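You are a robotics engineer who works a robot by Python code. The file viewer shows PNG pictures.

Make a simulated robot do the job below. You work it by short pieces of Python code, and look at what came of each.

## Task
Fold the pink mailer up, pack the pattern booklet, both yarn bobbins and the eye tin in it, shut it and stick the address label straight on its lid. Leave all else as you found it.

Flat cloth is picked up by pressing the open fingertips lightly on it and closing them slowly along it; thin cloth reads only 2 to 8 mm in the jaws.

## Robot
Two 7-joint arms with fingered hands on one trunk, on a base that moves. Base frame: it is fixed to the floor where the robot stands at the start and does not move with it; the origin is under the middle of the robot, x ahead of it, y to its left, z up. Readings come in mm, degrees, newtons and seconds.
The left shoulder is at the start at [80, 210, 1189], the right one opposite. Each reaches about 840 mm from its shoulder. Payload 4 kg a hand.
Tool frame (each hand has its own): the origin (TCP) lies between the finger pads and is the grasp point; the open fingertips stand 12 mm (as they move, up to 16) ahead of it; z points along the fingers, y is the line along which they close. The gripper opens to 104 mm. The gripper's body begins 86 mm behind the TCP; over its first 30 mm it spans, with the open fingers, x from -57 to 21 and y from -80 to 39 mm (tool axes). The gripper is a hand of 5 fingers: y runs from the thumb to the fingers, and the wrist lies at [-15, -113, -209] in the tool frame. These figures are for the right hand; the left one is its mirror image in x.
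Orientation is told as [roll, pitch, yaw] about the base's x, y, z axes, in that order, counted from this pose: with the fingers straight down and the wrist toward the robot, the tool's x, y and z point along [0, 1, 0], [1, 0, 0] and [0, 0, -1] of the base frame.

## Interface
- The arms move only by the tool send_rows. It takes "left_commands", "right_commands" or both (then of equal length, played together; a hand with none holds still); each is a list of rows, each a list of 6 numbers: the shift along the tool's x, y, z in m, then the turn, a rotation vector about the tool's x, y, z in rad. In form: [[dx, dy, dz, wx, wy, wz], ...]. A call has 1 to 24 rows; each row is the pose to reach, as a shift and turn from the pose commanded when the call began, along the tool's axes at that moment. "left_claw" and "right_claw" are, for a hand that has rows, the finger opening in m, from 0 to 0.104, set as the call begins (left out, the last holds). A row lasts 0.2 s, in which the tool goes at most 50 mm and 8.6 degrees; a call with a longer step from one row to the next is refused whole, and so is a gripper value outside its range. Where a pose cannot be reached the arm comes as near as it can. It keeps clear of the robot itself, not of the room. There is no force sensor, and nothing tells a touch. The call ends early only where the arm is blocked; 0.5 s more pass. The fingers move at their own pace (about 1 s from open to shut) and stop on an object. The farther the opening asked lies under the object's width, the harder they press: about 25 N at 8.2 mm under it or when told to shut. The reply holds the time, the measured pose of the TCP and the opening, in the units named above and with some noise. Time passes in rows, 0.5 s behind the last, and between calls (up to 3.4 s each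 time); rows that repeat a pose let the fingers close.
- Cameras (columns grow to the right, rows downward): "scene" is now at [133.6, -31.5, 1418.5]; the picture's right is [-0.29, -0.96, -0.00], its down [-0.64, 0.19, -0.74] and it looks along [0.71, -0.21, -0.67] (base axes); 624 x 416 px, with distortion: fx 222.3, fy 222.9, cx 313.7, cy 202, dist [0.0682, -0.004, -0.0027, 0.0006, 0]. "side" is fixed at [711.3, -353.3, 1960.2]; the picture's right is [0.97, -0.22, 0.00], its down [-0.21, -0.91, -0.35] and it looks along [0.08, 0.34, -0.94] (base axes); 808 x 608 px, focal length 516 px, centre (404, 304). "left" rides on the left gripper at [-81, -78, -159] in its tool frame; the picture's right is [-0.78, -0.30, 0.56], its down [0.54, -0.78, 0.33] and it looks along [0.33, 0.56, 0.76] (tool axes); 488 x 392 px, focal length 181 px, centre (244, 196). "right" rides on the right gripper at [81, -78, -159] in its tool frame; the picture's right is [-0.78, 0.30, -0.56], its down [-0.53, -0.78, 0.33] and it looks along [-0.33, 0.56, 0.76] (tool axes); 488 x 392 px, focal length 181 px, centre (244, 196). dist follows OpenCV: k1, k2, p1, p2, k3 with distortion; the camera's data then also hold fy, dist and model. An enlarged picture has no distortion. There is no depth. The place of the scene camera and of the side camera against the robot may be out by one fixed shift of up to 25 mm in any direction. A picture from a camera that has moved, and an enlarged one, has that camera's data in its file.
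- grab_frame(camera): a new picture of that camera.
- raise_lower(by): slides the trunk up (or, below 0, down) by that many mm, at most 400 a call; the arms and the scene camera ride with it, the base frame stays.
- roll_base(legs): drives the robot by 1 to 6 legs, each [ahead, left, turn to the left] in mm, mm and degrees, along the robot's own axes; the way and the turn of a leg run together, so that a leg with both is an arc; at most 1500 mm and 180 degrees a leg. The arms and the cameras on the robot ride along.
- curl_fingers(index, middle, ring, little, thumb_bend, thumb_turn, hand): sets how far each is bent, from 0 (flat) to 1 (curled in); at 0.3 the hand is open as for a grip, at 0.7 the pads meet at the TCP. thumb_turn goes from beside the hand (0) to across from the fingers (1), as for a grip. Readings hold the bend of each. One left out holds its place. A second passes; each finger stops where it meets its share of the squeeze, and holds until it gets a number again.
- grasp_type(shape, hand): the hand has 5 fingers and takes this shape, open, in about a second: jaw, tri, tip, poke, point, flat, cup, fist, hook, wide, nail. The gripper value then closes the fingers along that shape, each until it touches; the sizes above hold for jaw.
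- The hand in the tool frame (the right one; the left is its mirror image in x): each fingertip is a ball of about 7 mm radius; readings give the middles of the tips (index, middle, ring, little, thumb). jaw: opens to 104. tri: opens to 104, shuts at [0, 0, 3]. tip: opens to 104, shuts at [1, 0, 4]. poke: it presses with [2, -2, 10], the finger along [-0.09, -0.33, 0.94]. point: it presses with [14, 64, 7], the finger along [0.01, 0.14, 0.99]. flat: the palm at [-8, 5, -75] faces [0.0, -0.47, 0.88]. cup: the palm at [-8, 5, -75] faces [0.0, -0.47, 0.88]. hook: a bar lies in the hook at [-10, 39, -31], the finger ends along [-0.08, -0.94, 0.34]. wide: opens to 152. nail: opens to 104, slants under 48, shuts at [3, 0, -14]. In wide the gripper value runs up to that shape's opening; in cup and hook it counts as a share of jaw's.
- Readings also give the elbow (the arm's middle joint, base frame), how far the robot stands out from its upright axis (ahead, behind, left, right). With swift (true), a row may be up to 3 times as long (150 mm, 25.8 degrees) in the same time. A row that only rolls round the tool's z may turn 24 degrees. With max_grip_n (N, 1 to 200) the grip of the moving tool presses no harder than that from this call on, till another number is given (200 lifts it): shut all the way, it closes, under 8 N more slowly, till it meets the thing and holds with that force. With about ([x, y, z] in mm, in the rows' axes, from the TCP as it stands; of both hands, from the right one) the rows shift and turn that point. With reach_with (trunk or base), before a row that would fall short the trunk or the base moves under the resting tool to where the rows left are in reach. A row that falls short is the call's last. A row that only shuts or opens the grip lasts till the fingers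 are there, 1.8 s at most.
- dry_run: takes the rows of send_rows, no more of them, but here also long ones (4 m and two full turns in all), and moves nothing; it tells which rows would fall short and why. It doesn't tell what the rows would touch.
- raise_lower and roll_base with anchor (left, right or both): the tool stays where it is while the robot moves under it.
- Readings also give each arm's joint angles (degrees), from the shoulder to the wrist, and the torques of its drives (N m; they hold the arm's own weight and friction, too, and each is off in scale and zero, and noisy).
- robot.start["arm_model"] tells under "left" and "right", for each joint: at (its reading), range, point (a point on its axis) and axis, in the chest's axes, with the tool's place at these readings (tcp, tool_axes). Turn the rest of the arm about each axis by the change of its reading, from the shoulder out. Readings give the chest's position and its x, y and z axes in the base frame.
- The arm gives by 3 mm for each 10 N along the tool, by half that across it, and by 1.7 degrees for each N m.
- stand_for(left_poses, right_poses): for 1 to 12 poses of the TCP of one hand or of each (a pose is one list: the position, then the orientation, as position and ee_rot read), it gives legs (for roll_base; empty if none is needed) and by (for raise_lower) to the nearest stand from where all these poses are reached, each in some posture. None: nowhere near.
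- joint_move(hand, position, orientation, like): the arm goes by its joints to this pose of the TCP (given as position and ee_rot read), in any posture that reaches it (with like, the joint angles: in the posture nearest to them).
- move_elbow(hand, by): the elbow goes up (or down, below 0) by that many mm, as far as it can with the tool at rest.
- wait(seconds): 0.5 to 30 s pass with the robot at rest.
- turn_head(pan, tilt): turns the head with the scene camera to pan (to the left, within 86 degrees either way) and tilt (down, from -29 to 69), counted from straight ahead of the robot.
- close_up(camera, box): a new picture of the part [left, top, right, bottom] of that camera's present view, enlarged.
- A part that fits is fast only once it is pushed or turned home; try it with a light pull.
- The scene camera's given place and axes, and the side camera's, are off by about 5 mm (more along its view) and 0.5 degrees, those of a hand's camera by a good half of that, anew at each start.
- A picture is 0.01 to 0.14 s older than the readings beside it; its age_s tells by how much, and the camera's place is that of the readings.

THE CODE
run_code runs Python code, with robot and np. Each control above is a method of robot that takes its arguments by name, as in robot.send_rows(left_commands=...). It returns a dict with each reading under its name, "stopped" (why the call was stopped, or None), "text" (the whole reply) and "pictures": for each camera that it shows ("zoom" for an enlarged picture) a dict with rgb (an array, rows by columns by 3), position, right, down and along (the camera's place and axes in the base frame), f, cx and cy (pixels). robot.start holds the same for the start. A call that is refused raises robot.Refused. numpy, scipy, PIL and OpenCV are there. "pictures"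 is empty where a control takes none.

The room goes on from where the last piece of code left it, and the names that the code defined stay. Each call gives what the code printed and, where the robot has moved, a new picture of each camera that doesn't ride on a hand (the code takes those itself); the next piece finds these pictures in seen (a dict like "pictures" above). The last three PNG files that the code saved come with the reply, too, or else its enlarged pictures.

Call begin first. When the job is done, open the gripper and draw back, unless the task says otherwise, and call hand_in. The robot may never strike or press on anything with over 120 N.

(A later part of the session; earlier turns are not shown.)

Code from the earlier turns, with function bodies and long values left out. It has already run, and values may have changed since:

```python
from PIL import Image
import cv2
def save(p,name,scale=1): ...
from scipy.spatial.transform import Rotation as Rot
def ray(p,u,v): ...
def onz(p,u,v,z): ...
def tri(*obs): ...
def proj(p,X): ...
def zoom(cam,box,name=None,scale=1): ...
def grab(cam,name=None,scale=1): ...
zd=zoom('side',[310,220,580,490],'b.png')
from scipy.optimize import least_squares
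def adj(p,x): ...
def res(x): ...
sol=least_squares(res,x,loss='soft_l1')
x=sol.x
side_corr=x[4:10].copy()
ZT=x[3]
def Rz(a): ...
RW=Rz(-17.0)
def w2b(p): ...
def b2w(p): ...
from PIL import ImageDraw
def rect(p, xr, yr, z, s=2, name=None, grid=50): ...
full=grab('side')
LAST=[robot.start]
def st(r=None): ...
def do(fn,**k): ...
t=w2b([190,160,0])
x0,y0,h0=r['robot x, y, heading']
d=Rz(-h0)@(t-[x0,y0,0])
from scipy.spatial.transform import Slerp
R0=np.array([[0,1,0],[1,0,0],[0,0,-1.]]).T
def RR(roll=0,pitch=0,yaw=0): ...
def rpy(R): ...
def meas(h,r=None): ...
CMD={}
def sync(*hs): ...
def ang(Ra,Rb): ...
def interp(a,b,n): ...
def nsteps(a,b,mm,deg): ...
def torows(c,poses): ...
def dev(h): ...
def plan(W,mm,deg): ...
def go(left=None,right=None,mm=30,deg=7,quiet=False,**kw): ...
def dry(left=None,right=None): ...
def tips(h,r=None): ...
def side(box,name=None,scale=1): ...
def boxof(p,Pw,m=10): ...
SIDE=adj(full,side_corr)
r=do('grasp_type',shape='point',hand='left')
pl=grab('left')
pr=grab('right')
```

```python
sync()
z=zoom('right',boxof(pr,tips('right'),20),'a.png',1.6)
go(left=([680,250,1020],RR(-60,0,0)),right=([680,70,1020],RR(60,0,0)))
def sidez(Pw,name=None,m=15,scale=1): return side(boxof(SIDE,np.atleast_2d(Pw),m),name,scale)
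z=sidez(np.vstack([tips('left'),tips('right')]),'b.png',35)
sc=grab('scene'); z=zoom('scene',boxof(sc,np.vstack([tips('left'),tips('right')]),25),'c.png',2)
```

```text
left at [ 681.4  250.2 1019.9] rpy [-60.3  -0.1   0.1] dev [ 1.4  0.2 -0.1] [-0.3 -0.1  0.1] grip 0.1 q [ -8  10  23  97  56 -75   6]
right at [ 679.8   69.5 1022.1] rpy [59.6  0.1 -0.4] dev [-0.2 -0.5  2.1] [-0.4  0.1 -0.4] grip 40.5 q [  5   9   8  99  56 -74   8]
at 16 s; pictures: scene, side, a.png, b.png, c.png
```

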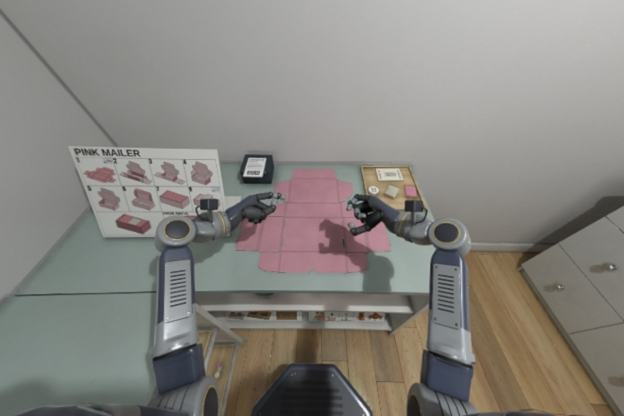

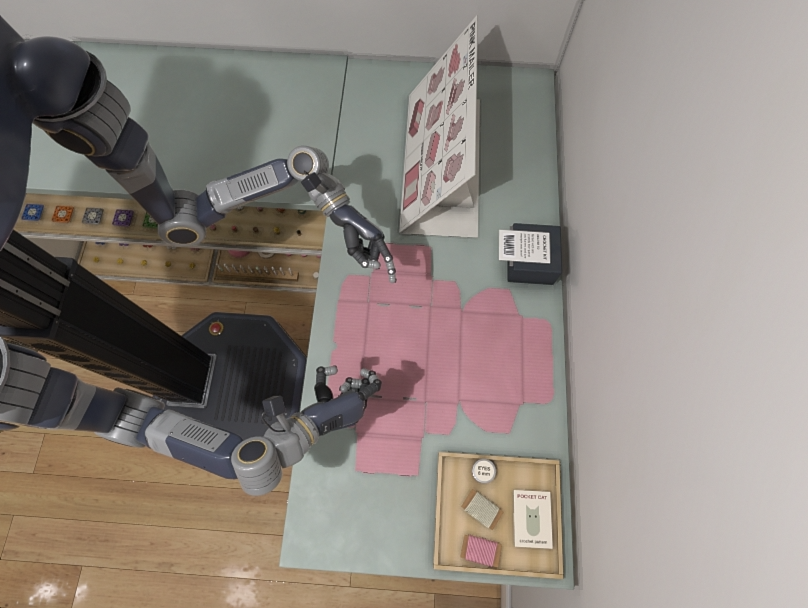

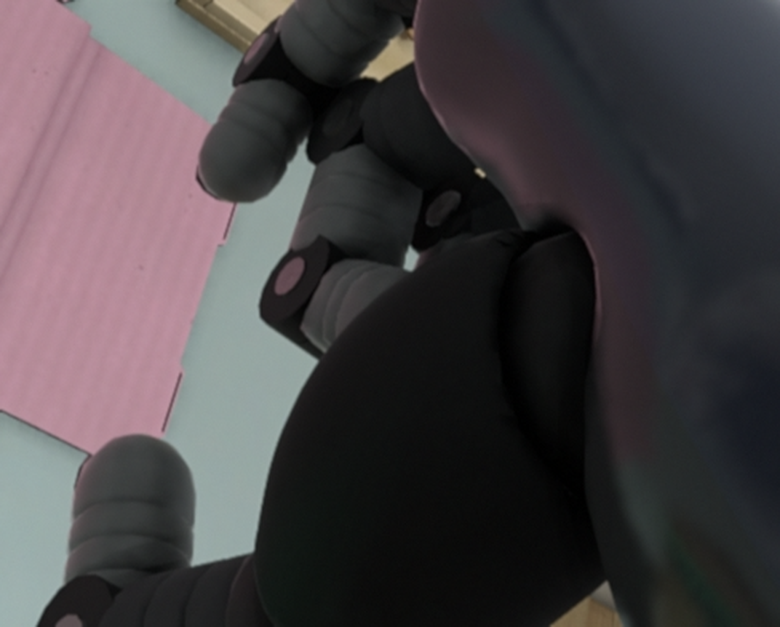

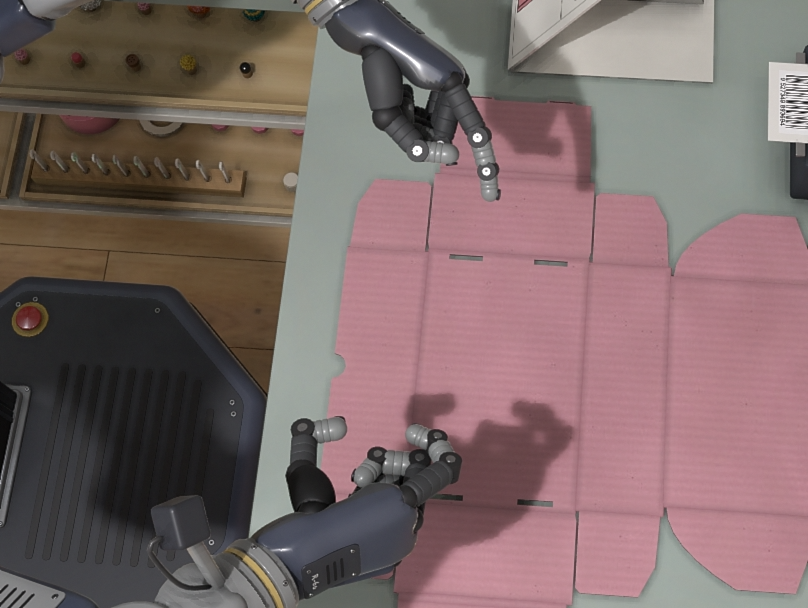

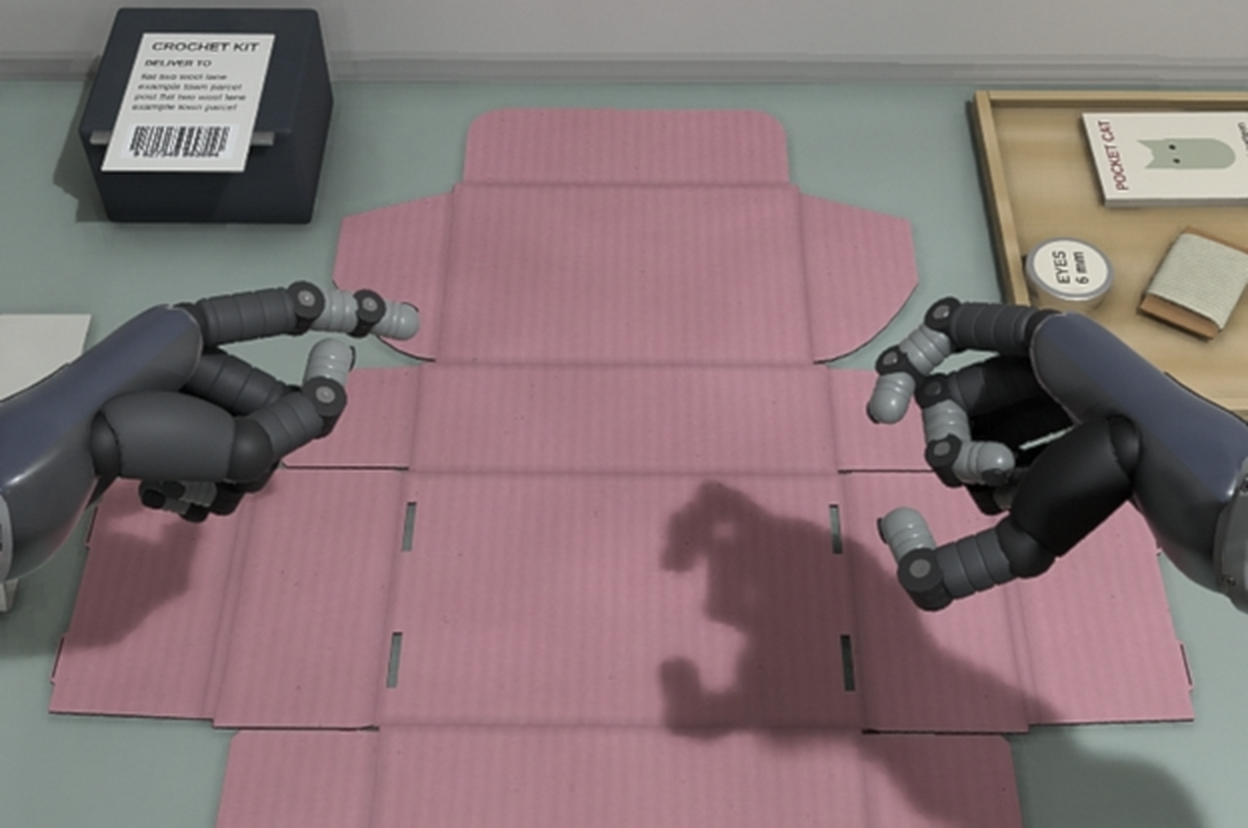

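```python
go(left=([680,230,1050],RR(-77,0,0)),right=([680,60,1050],RR(100,0,0)))
def mark(p,Pw,name,scale=1,rad=3,col=(255,0,0)):
    im=Image.fromarray(p['rgb']); im=im.resize((int(im.width*scale),int(im.height*scale)),Image.LANCZOS); d=ImageDraw.Draw(im)
    for u,v in proj(p,w2b(np.atleast_2d(Pw)))*scale: d.ellipse([u-rad,v-rad,u+rad,v+rad],outline=col)
    im.save(name)
T=tips('right')[[0,4]]
z1=sidez(T,None,22); mark(z1,T,'a.png',1.3)
T=tips('left')[[0,4]]
z2=sidez(T,None,25); mark(z2,T,'b.png',1.3)
print(tips('right'),tips('left'))
```

```text
left at [ 681.8  230.1 1048.6] rpy [-77.    0.   -0.5] dev [ 1.8  0.1 -1.4] [ 0.   0.  -0.5] grip 0.1 q [ -9   8  24  93  72 -71   7]
right at [ 678.2   61.3 1052.1] rpy [99.6 -0.3 -0.3] dev [-1.8  1.3  2.1] [-0.4 -0.3 -0.3] grip 40.5 q [  6   6  13  80  98 -72  -2]
[[ 704.95   46.84 1052.16]
 [ 674.18   17.02 1035.57]
 [ 671.53   10.88 1018.59]
 [ 669.57    6.56 1006.39]
 [ 650.26   46.33 1049.4 ]] [[ 744.19  227.03 1061.77]
 [ 675.72  288.06 1051.6 ]
 [ 672.3   296.32 1038.62]
 [ 672.55  302.89 1027.52]
 [ 712.21  252.27 1071.43]]
at 18 s; pictures: scene, side, a.png, b.png
```

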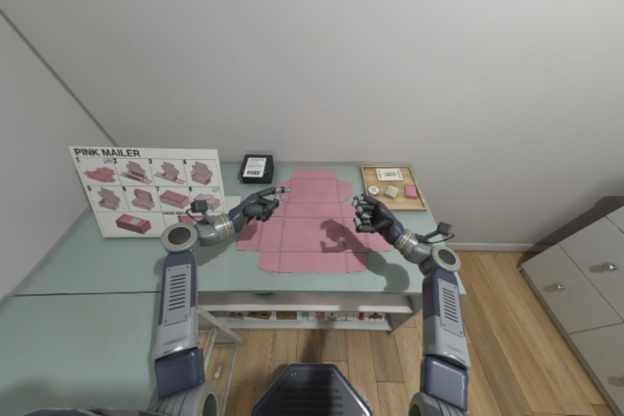

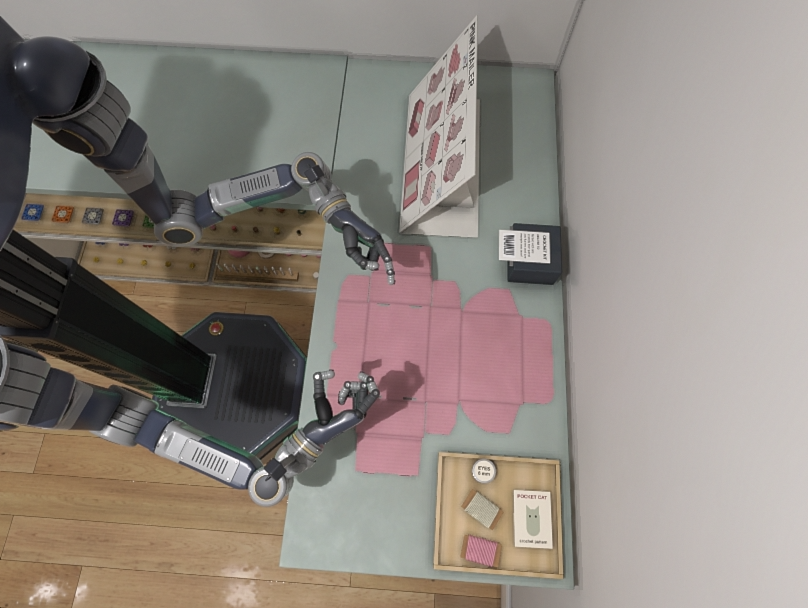

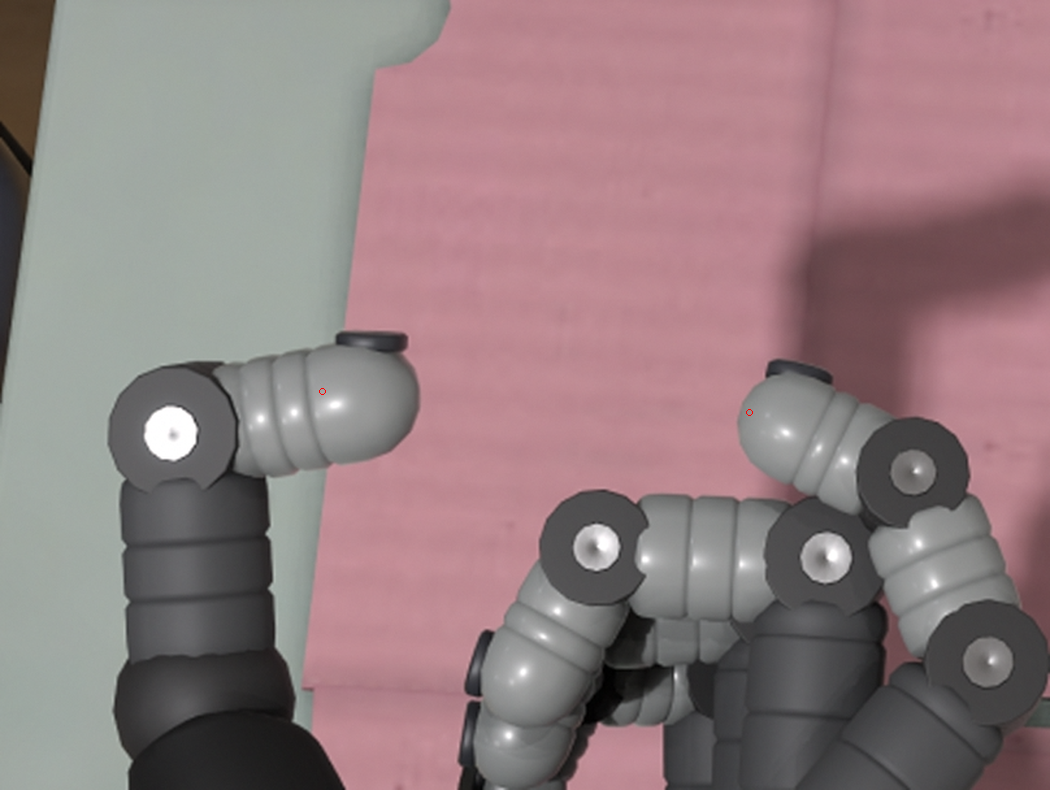

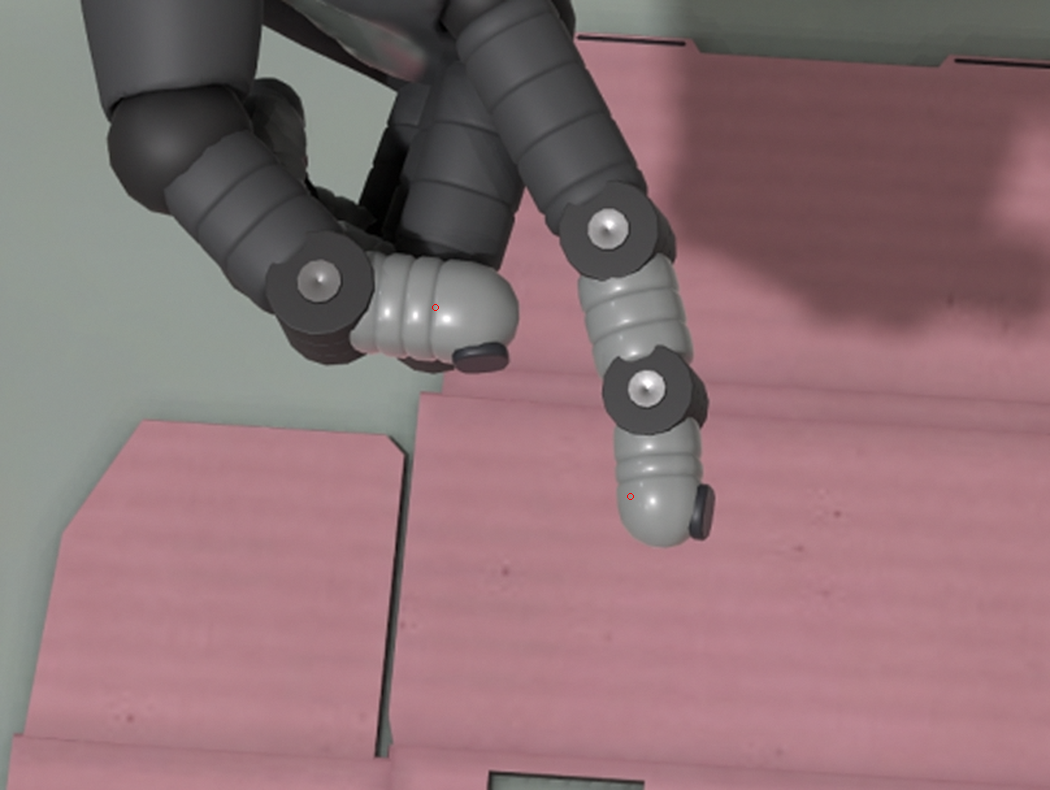

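```python
OBS=[]  # (raw picture, W point, uv)
def raw(p,corr): 
    q=dict(p); Rm=Rot.from_rotvec(np.radians(corr[3:6])).as_matrix().T
    q['position']=np.array(p['position'])-corr[:3]
    for k in('right','down','along'): q[k]=Rm@np.array(p[k])
    return q
def nopic(p): return {k:v for k,v in p.items() if k!='rgb'}
Tr=tips('right');Tl=tips('left')
for z_,P_,uv in((z1,Tr[4],(360,402)),(z1,Tr[0],(789,423)),(z2,Tl[4],(468,312)),(z2,Tl[0],(660,504))):
    OBS.append(('side',nopic(raw(z_,side_corr)),P_,np.array(uv)/1.3))
def tipoff(h,i=0): return np.array(LAST[0][h+'_fingertips'][i])
def at(h,P,R,off=None):
    off=tipoff(h) if off is None else np.array(off)
    return (np.array(P,float)-R@off,R)
Rl=RR(-15,0,-10)
go(left=at('left',[760,200,900],Rl),right=([640,-40,1000],RR(0,0,0)))
oL=tipoff('left')
go(left=at('left',[760,200,836],Rl,oL),mm=15)
for z in np.arange(833,818,-1.5):
    r=go(left=at('left',[760,200,z],Rl,oL),quiet=True)
    T=tips('left')[0]; print(z,T,dev('left')[0],r['left_bend'][0],r['left_joint torques'])
    if T[2]-z>2.5: break
```

```text
left at [701.2 223.4 895.4] rpy [-15.    0.  -10.4] dev [ 0.5 -0.1 -0.6] [-0.  -0.  -0.4] grip 0.1 q [-17  14   8  88  12 -65   1]
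right at [ 637.   -39.5 1003.5] rpy [-0.5  0.  -0.2] dev [-3.   0.5  3.5] [-0.5  0.  -0.2] grip 40.5 q [  4  11  -3 118   0 -92   0]
left at [702.6 223.5 830.8] rpy [-15.1   0.  -10.3] dev [ 1.8  0.  -1.2] [-0.1  0.  -0.3] grip 0.1 q [-16  12   8  78  15 -54  -2]
833.0 [761.   200.55 830.56] [ 1.11  0.86 -2.35] 0.29 [-0.73, 8.87, -0.73, 6.69, 0.22, 0.8, 0.0]
831.5 [760.76 200.28 830.27] [ 0.88  0.58 -1.25] 0.29 [-0.09, 8.72, -1.11, 6.1, 0.27, 0.78, -0.03]
830.0 [760.89 198.12 829.38] [ 1.02 -1.58 -0.75] 0.29 [-0.44, 8.34, -1.1, 5.92, 0.33, 0.57, -0.11]
828.5 [761.15 198.19 829.09] [ 1.24 -1.61  0.35] 0.29 [-0.22, 7.5, -0.87, 4.91, 0.12, 0.48, -0.15]
827.0 [761.89 197.05 829.59] [ 1.68 -1.69  2.35] 0.29 [-0.15, 7.18, -0.94, 4.62, 0.06, 0.31, -0.14]
at 26 s; pictures: scene, side
```

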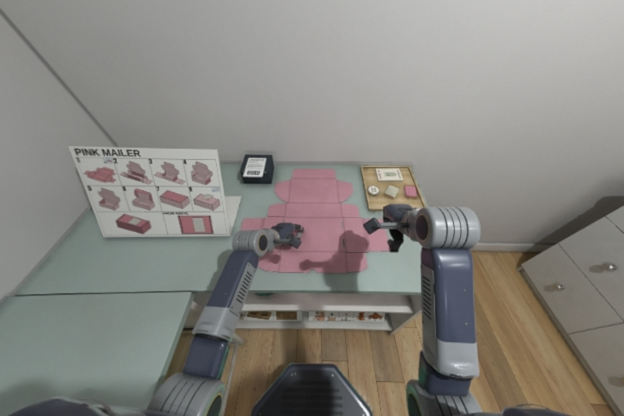

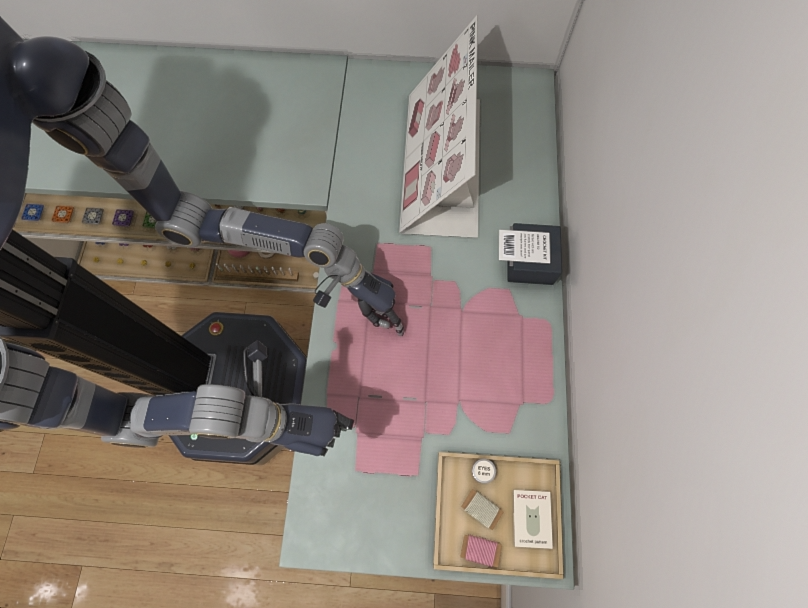

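```python
r=do('wait',seconds=0.5); Tl=tips('left');Tr=tips('right');print(Tl[0],Tr[[0,4]])
z1=sidez(Tl[0],None,25); mark(z1,Tl[0],'a.png',1)
sc=grab('scene'); z2=zoom('scene',boxof(sc,np.vstack([Tl[0],Tr[0],Tr[4]]),20)); mark(z2,np.vstack([Tl[0],Tr[0],Tr[4]]),'b.png',2)
pl=grab('left'); mark(pl,np.vstack([Tl[0],[[722,268,822.5],[798,268,822.5],[722,52.5,822.5],[798,52.5,822.5]]]),'c.png',2)
```

```text
[761.88 197.05 829.5 ] [[ 663.55  -36.74 1017.58]
 [ 608.84  -38.84 1018.8 ]]
at 26 s; pictures: scene, side, a.png, b.png, c.png
```

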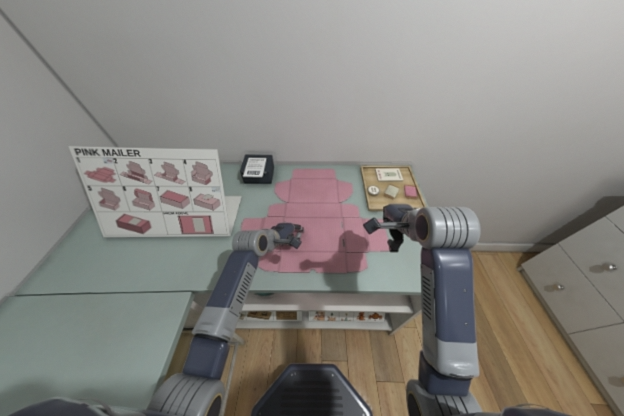

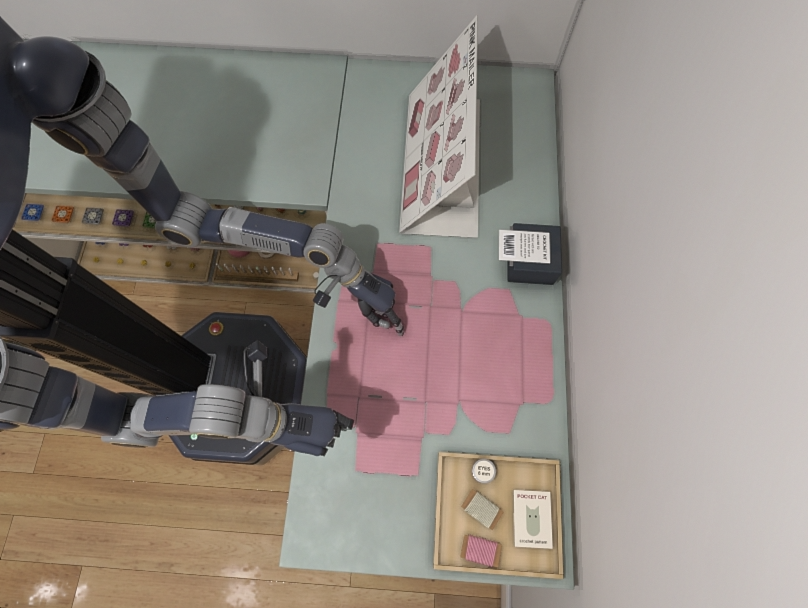

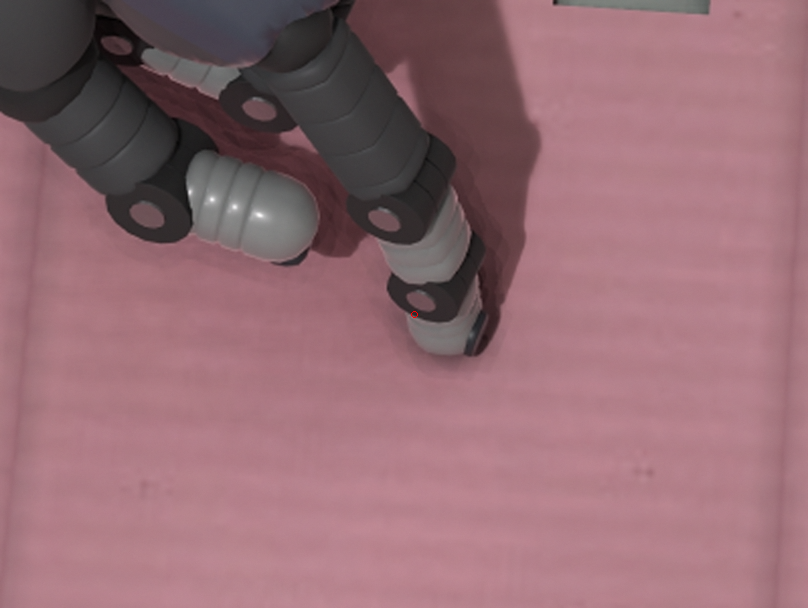

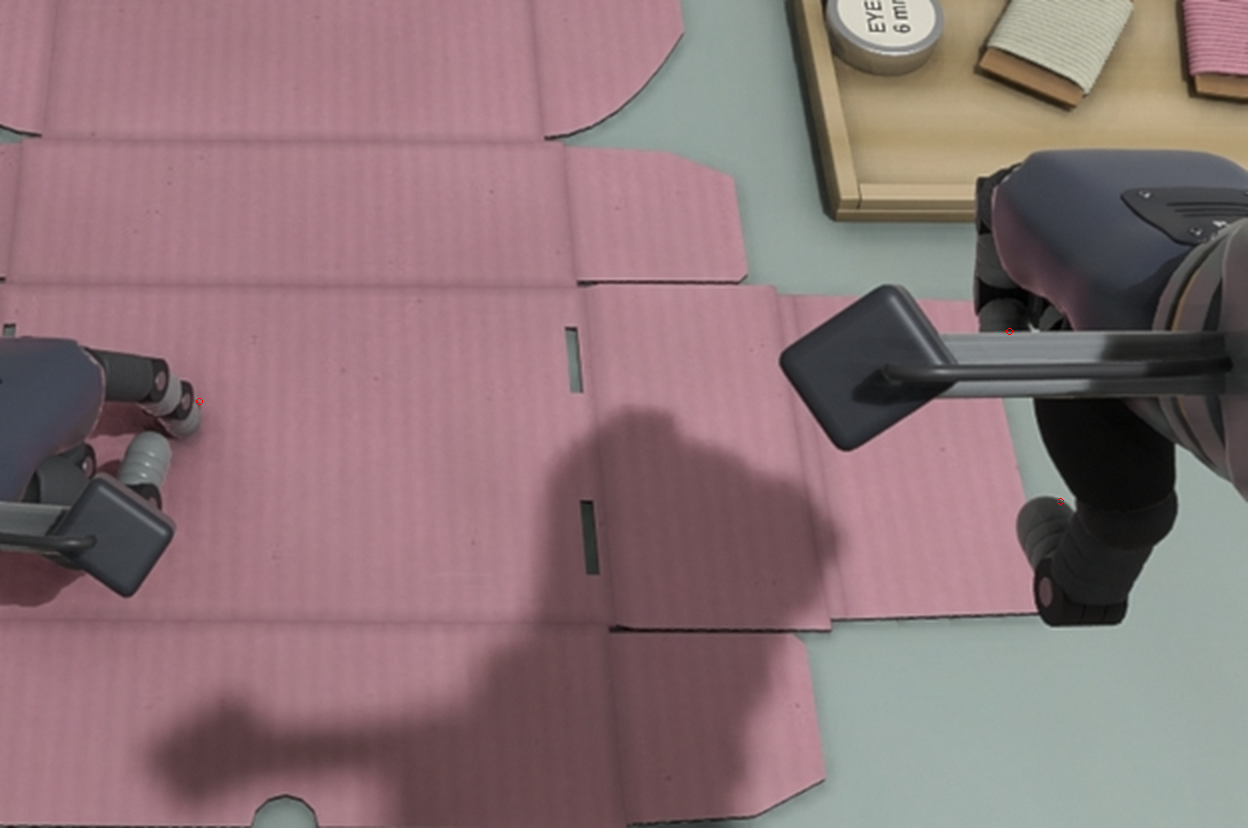

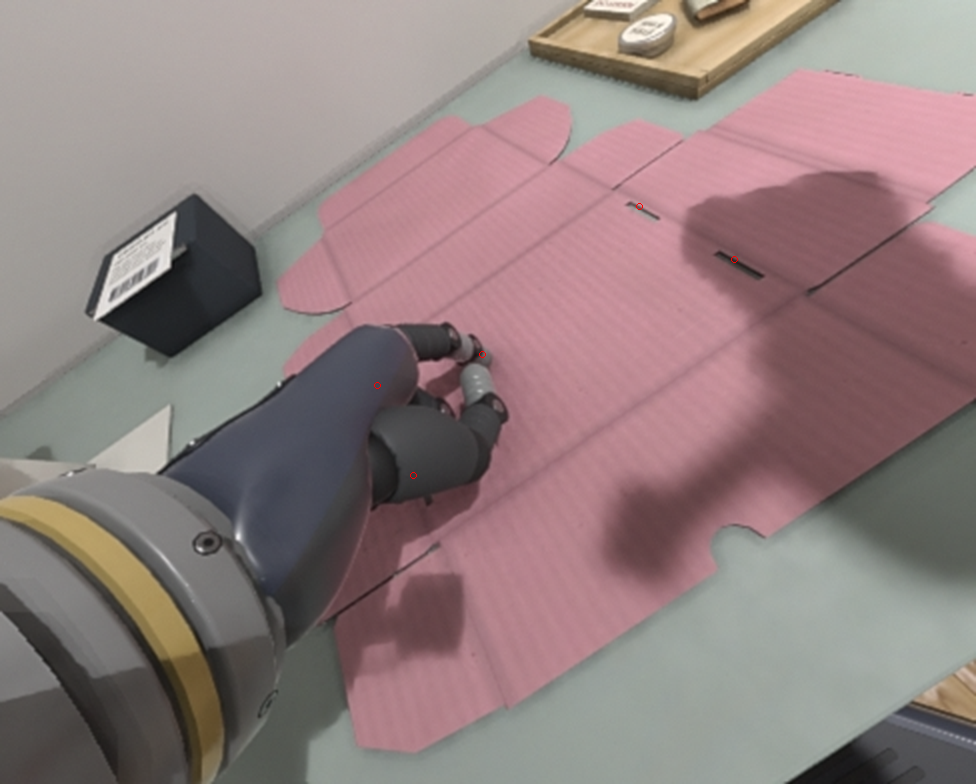

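```python
OBS.append(('side',nopic(raw(z1,side_corr)),Tl[0],np.array([443,321.])))
OBS.append(('scene',nopic(z2),Tl[0],np.array([182,419.])/2)); OBS.append(('scene',nopic(z2),Tr[4],np.array([1044,524.])/2))
go(left=at('left',[760,200,860],Rl,oL),quiet=True)
go(left=([660,380,1000],RR(-30,0,0)),right=([700,-40,1000],RR(60,0,0)))
shots=[];tiles=[]
for P_ in([700,-40,950],[900,60,940],[880,200,1060],[680,150,930]):
    go(right=(P_,RR(65,-10,0))); do('wait',seconds=0.5); T=tips('right')[[0,4]]
    a=zoom('side',boxof(SIDE,T,14)); sc=grab('scene'); b=zoom('scene',boxof(sc,T,12))
    shots.append((a,b,T))
    tiles.append(np.vstack([cv2.resize(a['rgb'],(404,304),interpolation=cv2.INTER_AREA),cv2.resize(b['rgb'],(404,304),interpolation=cv2.INTER_AREA)]))
save(np.hstack(tiles),'a.png')
```

```text
left at [662.4 381.1 999.5] rpy [-30.2  -0.1  -0.2] dev [ 2.4  1.1 -0.5] [-0.2 -0.1 -0.2] grip 95.8 q [  5  16  23 104  34 -93  -9]
right at [ 699.4  -38.4 1003.3] rpy [59.6  0.   0. ] dev [-0.6  1.6  3.3] [-0.4 -0.  -0. ] grip 40.5 q [ 16  19  17  84  60 -88  -6]
right at [701.1 -36.9 953.5] rpy [ 64.7 -10.2  -0.1] dev [1.1 3.1 3.5] [-0.3 -0.2 -0.2] grip 40.5 q [ 16  15  19  71  72 -81 -27]
right at [900.3  59.5 942.1] rpy [ 64.6 -10.1  -0.1] dev [ 0.3 -0.5  2.1] [-0.4 -0.1 -0.2] grip 40.5 q [  9  58  19   3  75 -56 -51]
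right at [ 877.1  202.2 1060. ] rpy [64.6 -9.9 -0.2] dev [-2.9  2.2  0. ] [-0.4  0.1 -0.3] grip 40.5 q [-12  43  11  52  60 -48  -5]
right at [678.8 151.4 931.2] rpy [ 64.6 -10.1  -0.4] dev [-1.2  1.4  1.2] [-0.4 -0.1 -0.5] grip 40.5 q [-14   1  13  82  78 -46 -22]
at 39 s; pictures: scene, side, a.png
```

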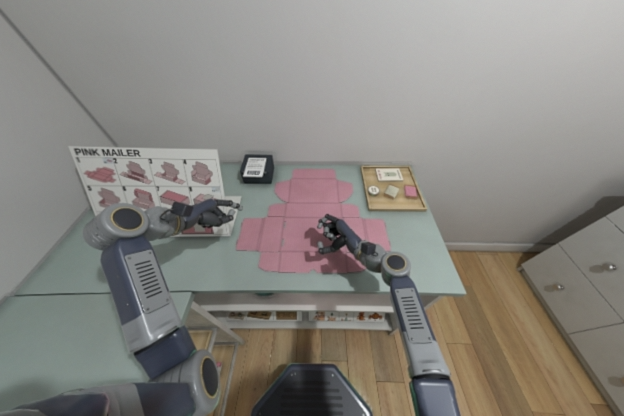

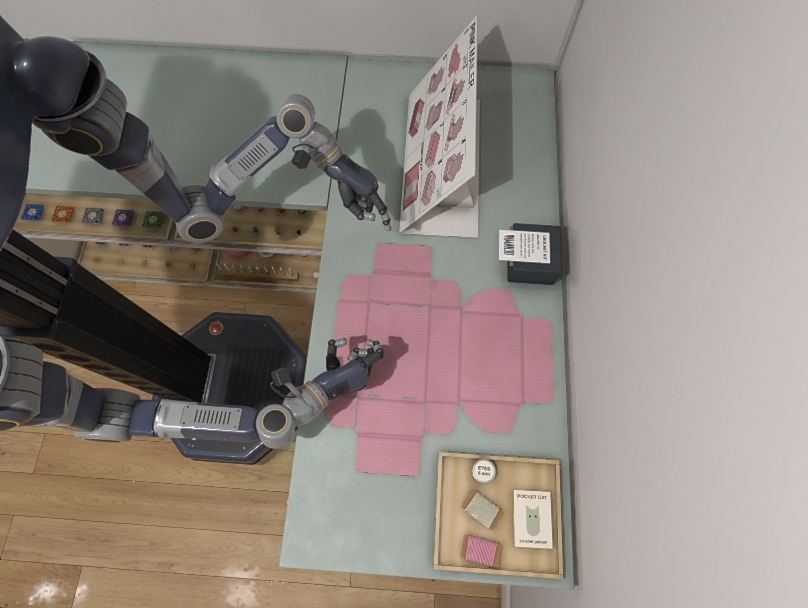

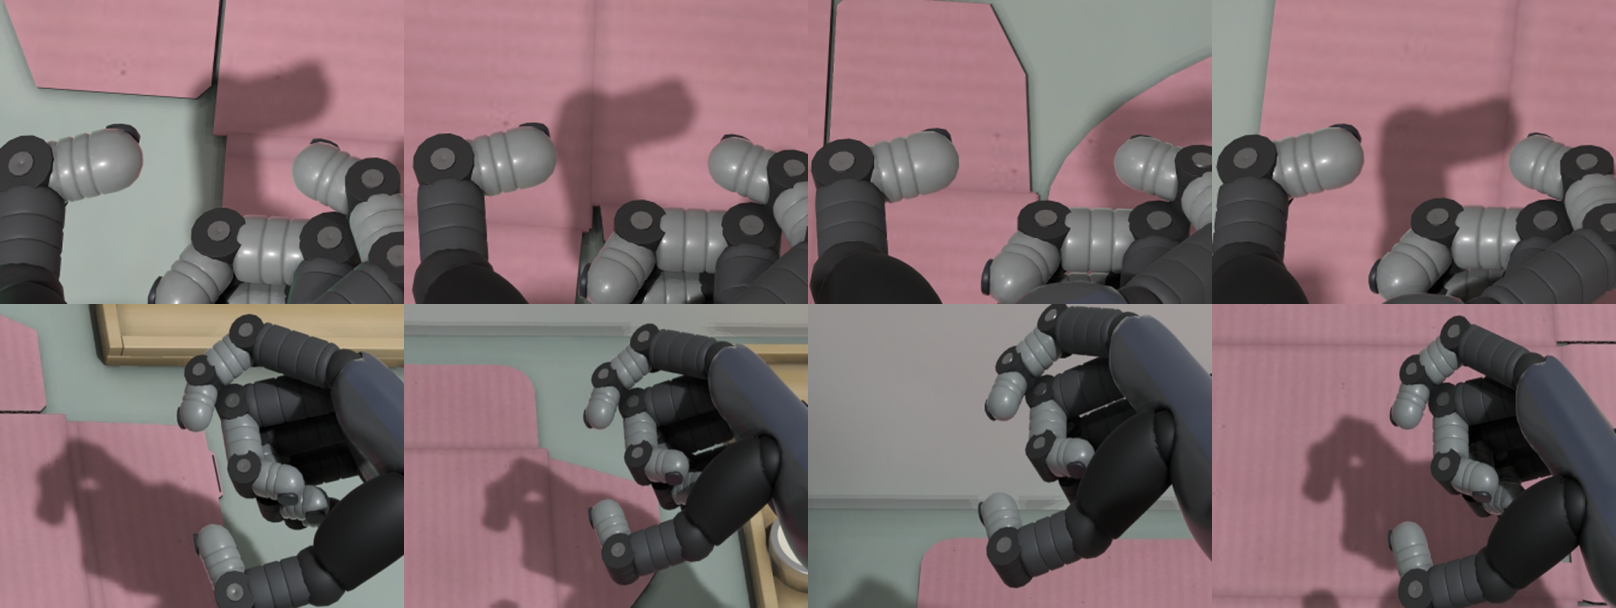

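```python
pk=[((321,171),(111,159),(194,415),(213,541)),((736,164),(525,157),(600,414),(606,517)),((1142,165),(927,162),(1001,404),(997,510)),((1537,162),(1331,157),(1406,414),(1406,538))]
for i,((a,b,T),q) in enumerate(zip(shots,pk)):
    for j in(0,1):
        OBS.append(('side',nopic(a),T[j],(np.array(q[j])-[404*i,0])*2.))
        OBS.append(('scene',nopic(b),T[j],(np.array(q[2+j])-[404*i,304])*[624/404,416/304]))
def fit(cam):
    O=[o for o in OBS if o[0]==cam]
    def res(x):
        r=list(x[:3]/15)+list(x[3:]/0.5)
        for _,p,P_,uv in O:
            q=adj(p,x); o,d=ray(q,*uv); e=w2b(P_)-o; r+=list((e-d*(e@d))/0.6)
        return np.array(r)
    s=least_squares(res,np.zeros(6)); print(cam,s.x,'rms',np.sqrt(np.mean(s.fun[6:]**2))*0.6,np.abs(s.fun[6:]).max()*.6); return s.x
side_corr=fit('side'); scene_corr=fit('scene')
SIDE=adj(full,side_corr)
ZB=822.5; ZT=820
def scene(box=None,name=None,scale=1): return adj(zoom('scene',box,name,scale) if box is not None else grab('scene',name,scale),scene_corr)
def scenez(Pw,name=None,m=10,scale=1): return scene(boxof(scene(),np.atleast_2d(Pw),m),name,scale)
go(right=([640,-100,1020],RR(30,0,0)))
A=side([310,220,580,490]); B=scene([225,160,400,280])
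ia=rect(A,(590,1130),(-130,450),ZB,1.5); ib=rect(B,(590,1130),(-130,450),ZB,1.5)
save(np.hstack([np.array(ia),np.array(ib)]),'a.png')
```

```text
side [  4.57 -10.09 -10.93  -0.36  -0.16   0.13] rms 0.7332325753271123 1.8765798960083657
scene [  4.14 -15.08 -10.99   0.09  -0.38   0.68] rms 0.8100331008071862 1.8937390540407932
right at [ 637.4 -101.6 1023.9] rpy [29.6 -0.3 -0.4] dev [-2.6 -1.6  3.9] [-0.4 -0.3 -0.4] grip 40.5 q [  11   18   27  108   36 -102  -12]
at 41 s; pictures: scene, side, a.png
```

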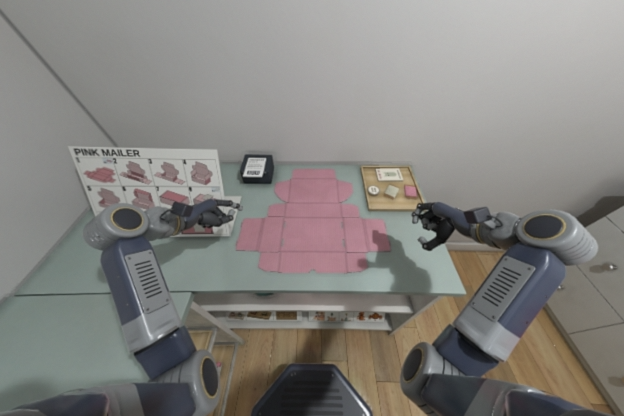

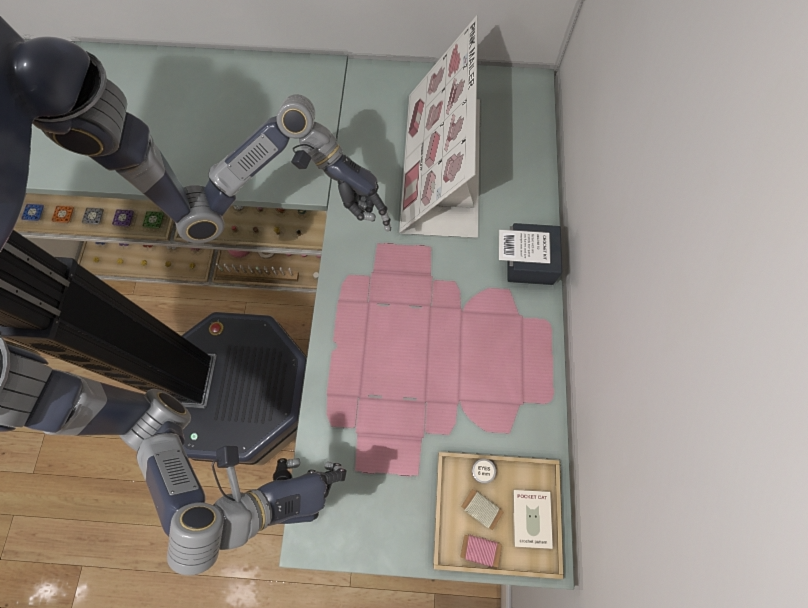

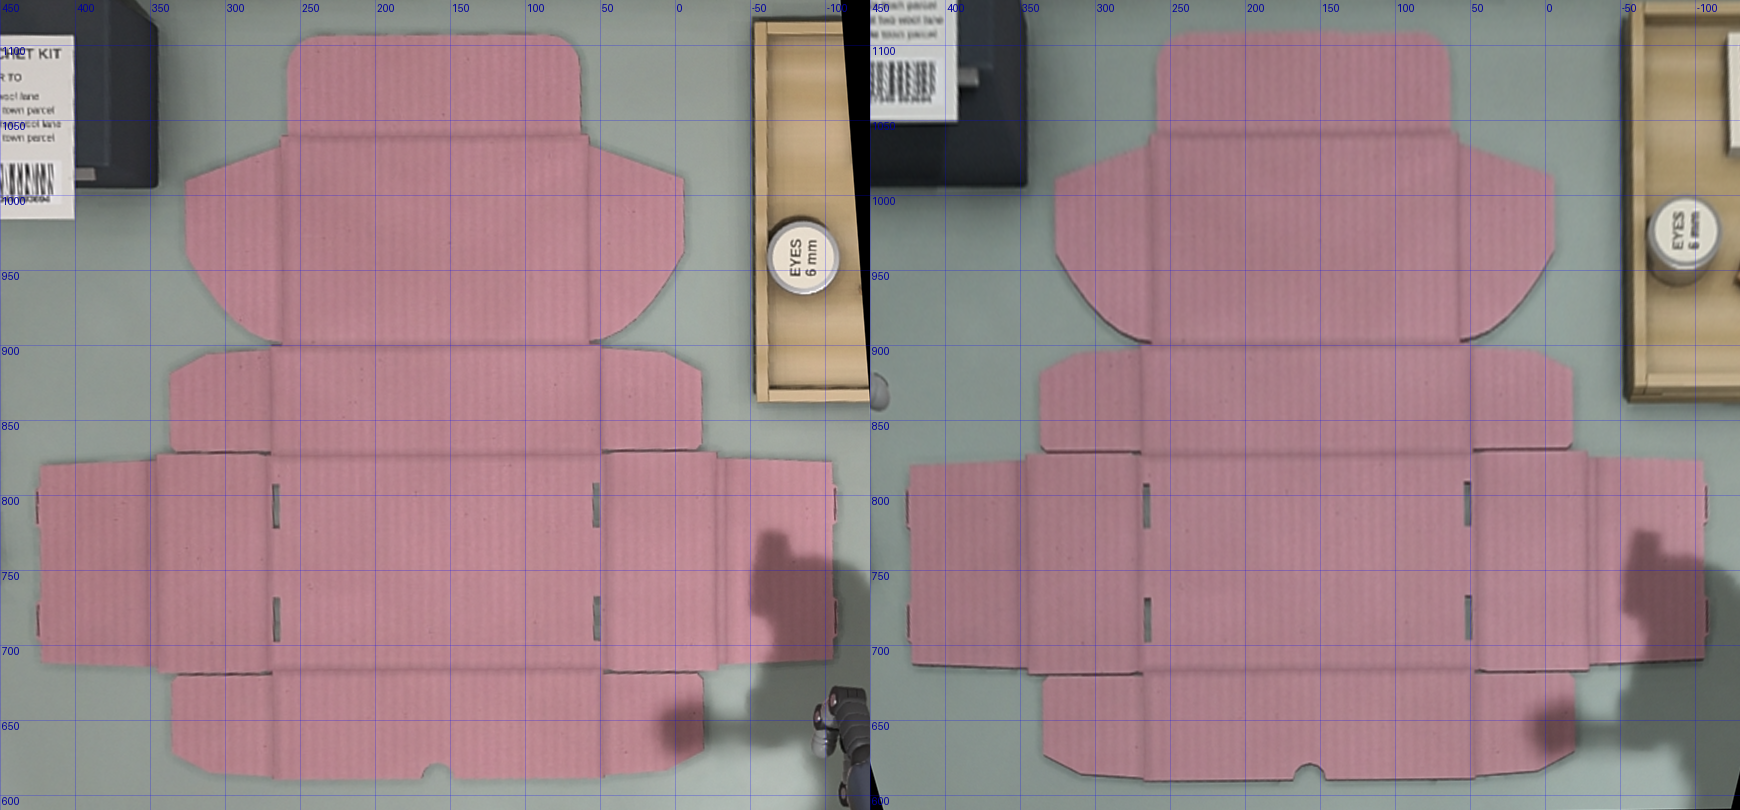

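```python
# box model; frame B: origin centre of base at hinge height, x back, y left
BOX=dict(x=755.3,y=160.0,yaw=0.3)
HX,HY,HW=71.8,110.5,72.5
def Tm(R=np.eye(3),p=(0,0,0)):
    T=np.eye(4);T[:3,:3]=R;T[:3,3]=p;return T
def Rx(a): return Rot.from_euler('x',a,degrees=True).as_matrix()
def Ry(a): return Rot.from_euler('y',a,degrees=True).as_matrix()
ANG=dict(F=0,B=0,L=0,T=0,eFL=0,eFR=0,eBL=0,eBR=0,sL=0,sR=0,pL=0,pR=0,iL=0,iR=0,dL=0,dR=0)
def panels(A=None,B=None):
    A=A or ANG;B=B or BOX
    T0=Tm(Rz(B['yaw']),(B['x'],B['y'],821.3)); out={}
    def add(n,T,poly): out[n]=(T,np.array([[*q,0] for q in poly],float))
    add('base',T0,[(-HX,-HY),(HX,-HY),(HX,HY),(-HX,HY)])
    TF=T0@Tm(Ry(A['F']),(-HX,0,0)); add('F',TF,[(0,-HY),(0,HY),(-HW,HY),(-HW,-HY)])
    TB=T0@Tm(Ry(-A['B']),(HX,0,0)); add('B',TB,[(0,-HY),(0,HY),(HW,HY),(HW,-HY)])
    TL=TB@Tm(Ry(-A['L']),(HW,0,0)); add('L',TL,[(0,-102.5),(0,102.5),(140,102.5),(140,-102.5)])
    TT=TL@Tm(Ry(-A['T']),(140,0,0)); add('T',TT,[(0,-98),(0,98),(52,98),(63,93),(67,82),(67,-82),(63,-93),(52,-98)])
    for s,n in((1,'L'),(-1,'R')):
        add('eF'+n,TF@Tm(Rx(s*A['eF'+n]),(0,s*109.5,0)),[(-3,0),(-3,s*67),(-54,s*67),(-68,s*42),(-71,0)])
        add('eB'+n,TB@Tm(Rx(s*A['eB'+n]),(0,s*109.5,0)),[(3,0),(3,s*67),(54,s*67),(68,s*42),(71,0)])
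        add('d'+n,TL@Tm(Rx(s*A['d'+n]),(0,s*102.5,0)),[(2,0),(8,s*20),(28,s*42),(61,s*63.5),(111,s*63.5),(134,0)])
        TS=T0@Tm(Rx(s*A['s'+n]),(0,s*112,0)); add('s'+n,TS,[(-73,0),(73,0),(73,s*74.5),(-73,s*74.5)])
        TP=TS@Tm(Rx(s*A['p'+n]),(0,s*74.5,0)); add('p'+n,TP,[(-69,0),(69,0),(69,s*6),(-69,s*6)])
        add('i'+n,TP@Tm(Rx(s*A['i'+n]),(0,s*6,0)),[(-69,0),(69,0),(66,s*72),(-66,s*72)])
    return out
def ppt(n,q,A=None,B=None):
    T=panels(A,B)[n][0]; return T[:3,:3]@np.array(q,float)+T[:3,3]
def overlay(p,name=None,A=None,B=None,scale=1,pts=None,only=None):
    im=Image.fromarray(p['rgb']); im=im.resize((int(im.width*scale),int(im.height*scale)),Image.LANCZOS); d=ImageDraw.Draw(im,'RGBA')
    for n,(T,poly) in panels(A,B).items():
        if only and n not in only: continue
        Pw=poly@T[:3,:3].T+T[:3,3]
        if ((w2b(Pw)-p['position'])@p['along']).min()<10: continue
        uv=proj(p,w2b(Pw))*scale; d.line([tuple(u) for u in uv]+[tuple(uv[0])],fill=(0,90,255,170),width=1)
    if pts is not None:
        for u,v in proj(p,w2b(np.atleast_2d(pts)))*scale: d.ellipse([u-3,v-3,u+3,v+3],outline=(255,0,0))
    if name: im.save(name)
    return np.array(im)
overlay(A,'a.png',scale=1.6)
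go(right=([680,60,1000],RR(100,0,0)))
r=do('curl_fingers',hand='right',index=0.95); print(r['right_fingertips'],r['right_bend'])
sidez(tips('right'),'b.png',30)
```

```text
right at [ 678.9   60.5 1001.8] rpy [99.8  0.  -0.2] dev [-1.1  0.5  1.8] [-0.2  0.  -0.2] grip 40.5 q [ -8   8  30  69  98 -76 -11]
[[5.4, -1.4, -30.2], [-8.9, -3.9, -46.4], [-24.6, -6.6, -55.3], [-35.9, -8.6, -61.6], [0.0, -27.9, -15.3]] [0.83, 0.93, 0.95, 0.96, 0.43, 1.0]
at 45 s; pictures: scene, side, a.png, b.png
```

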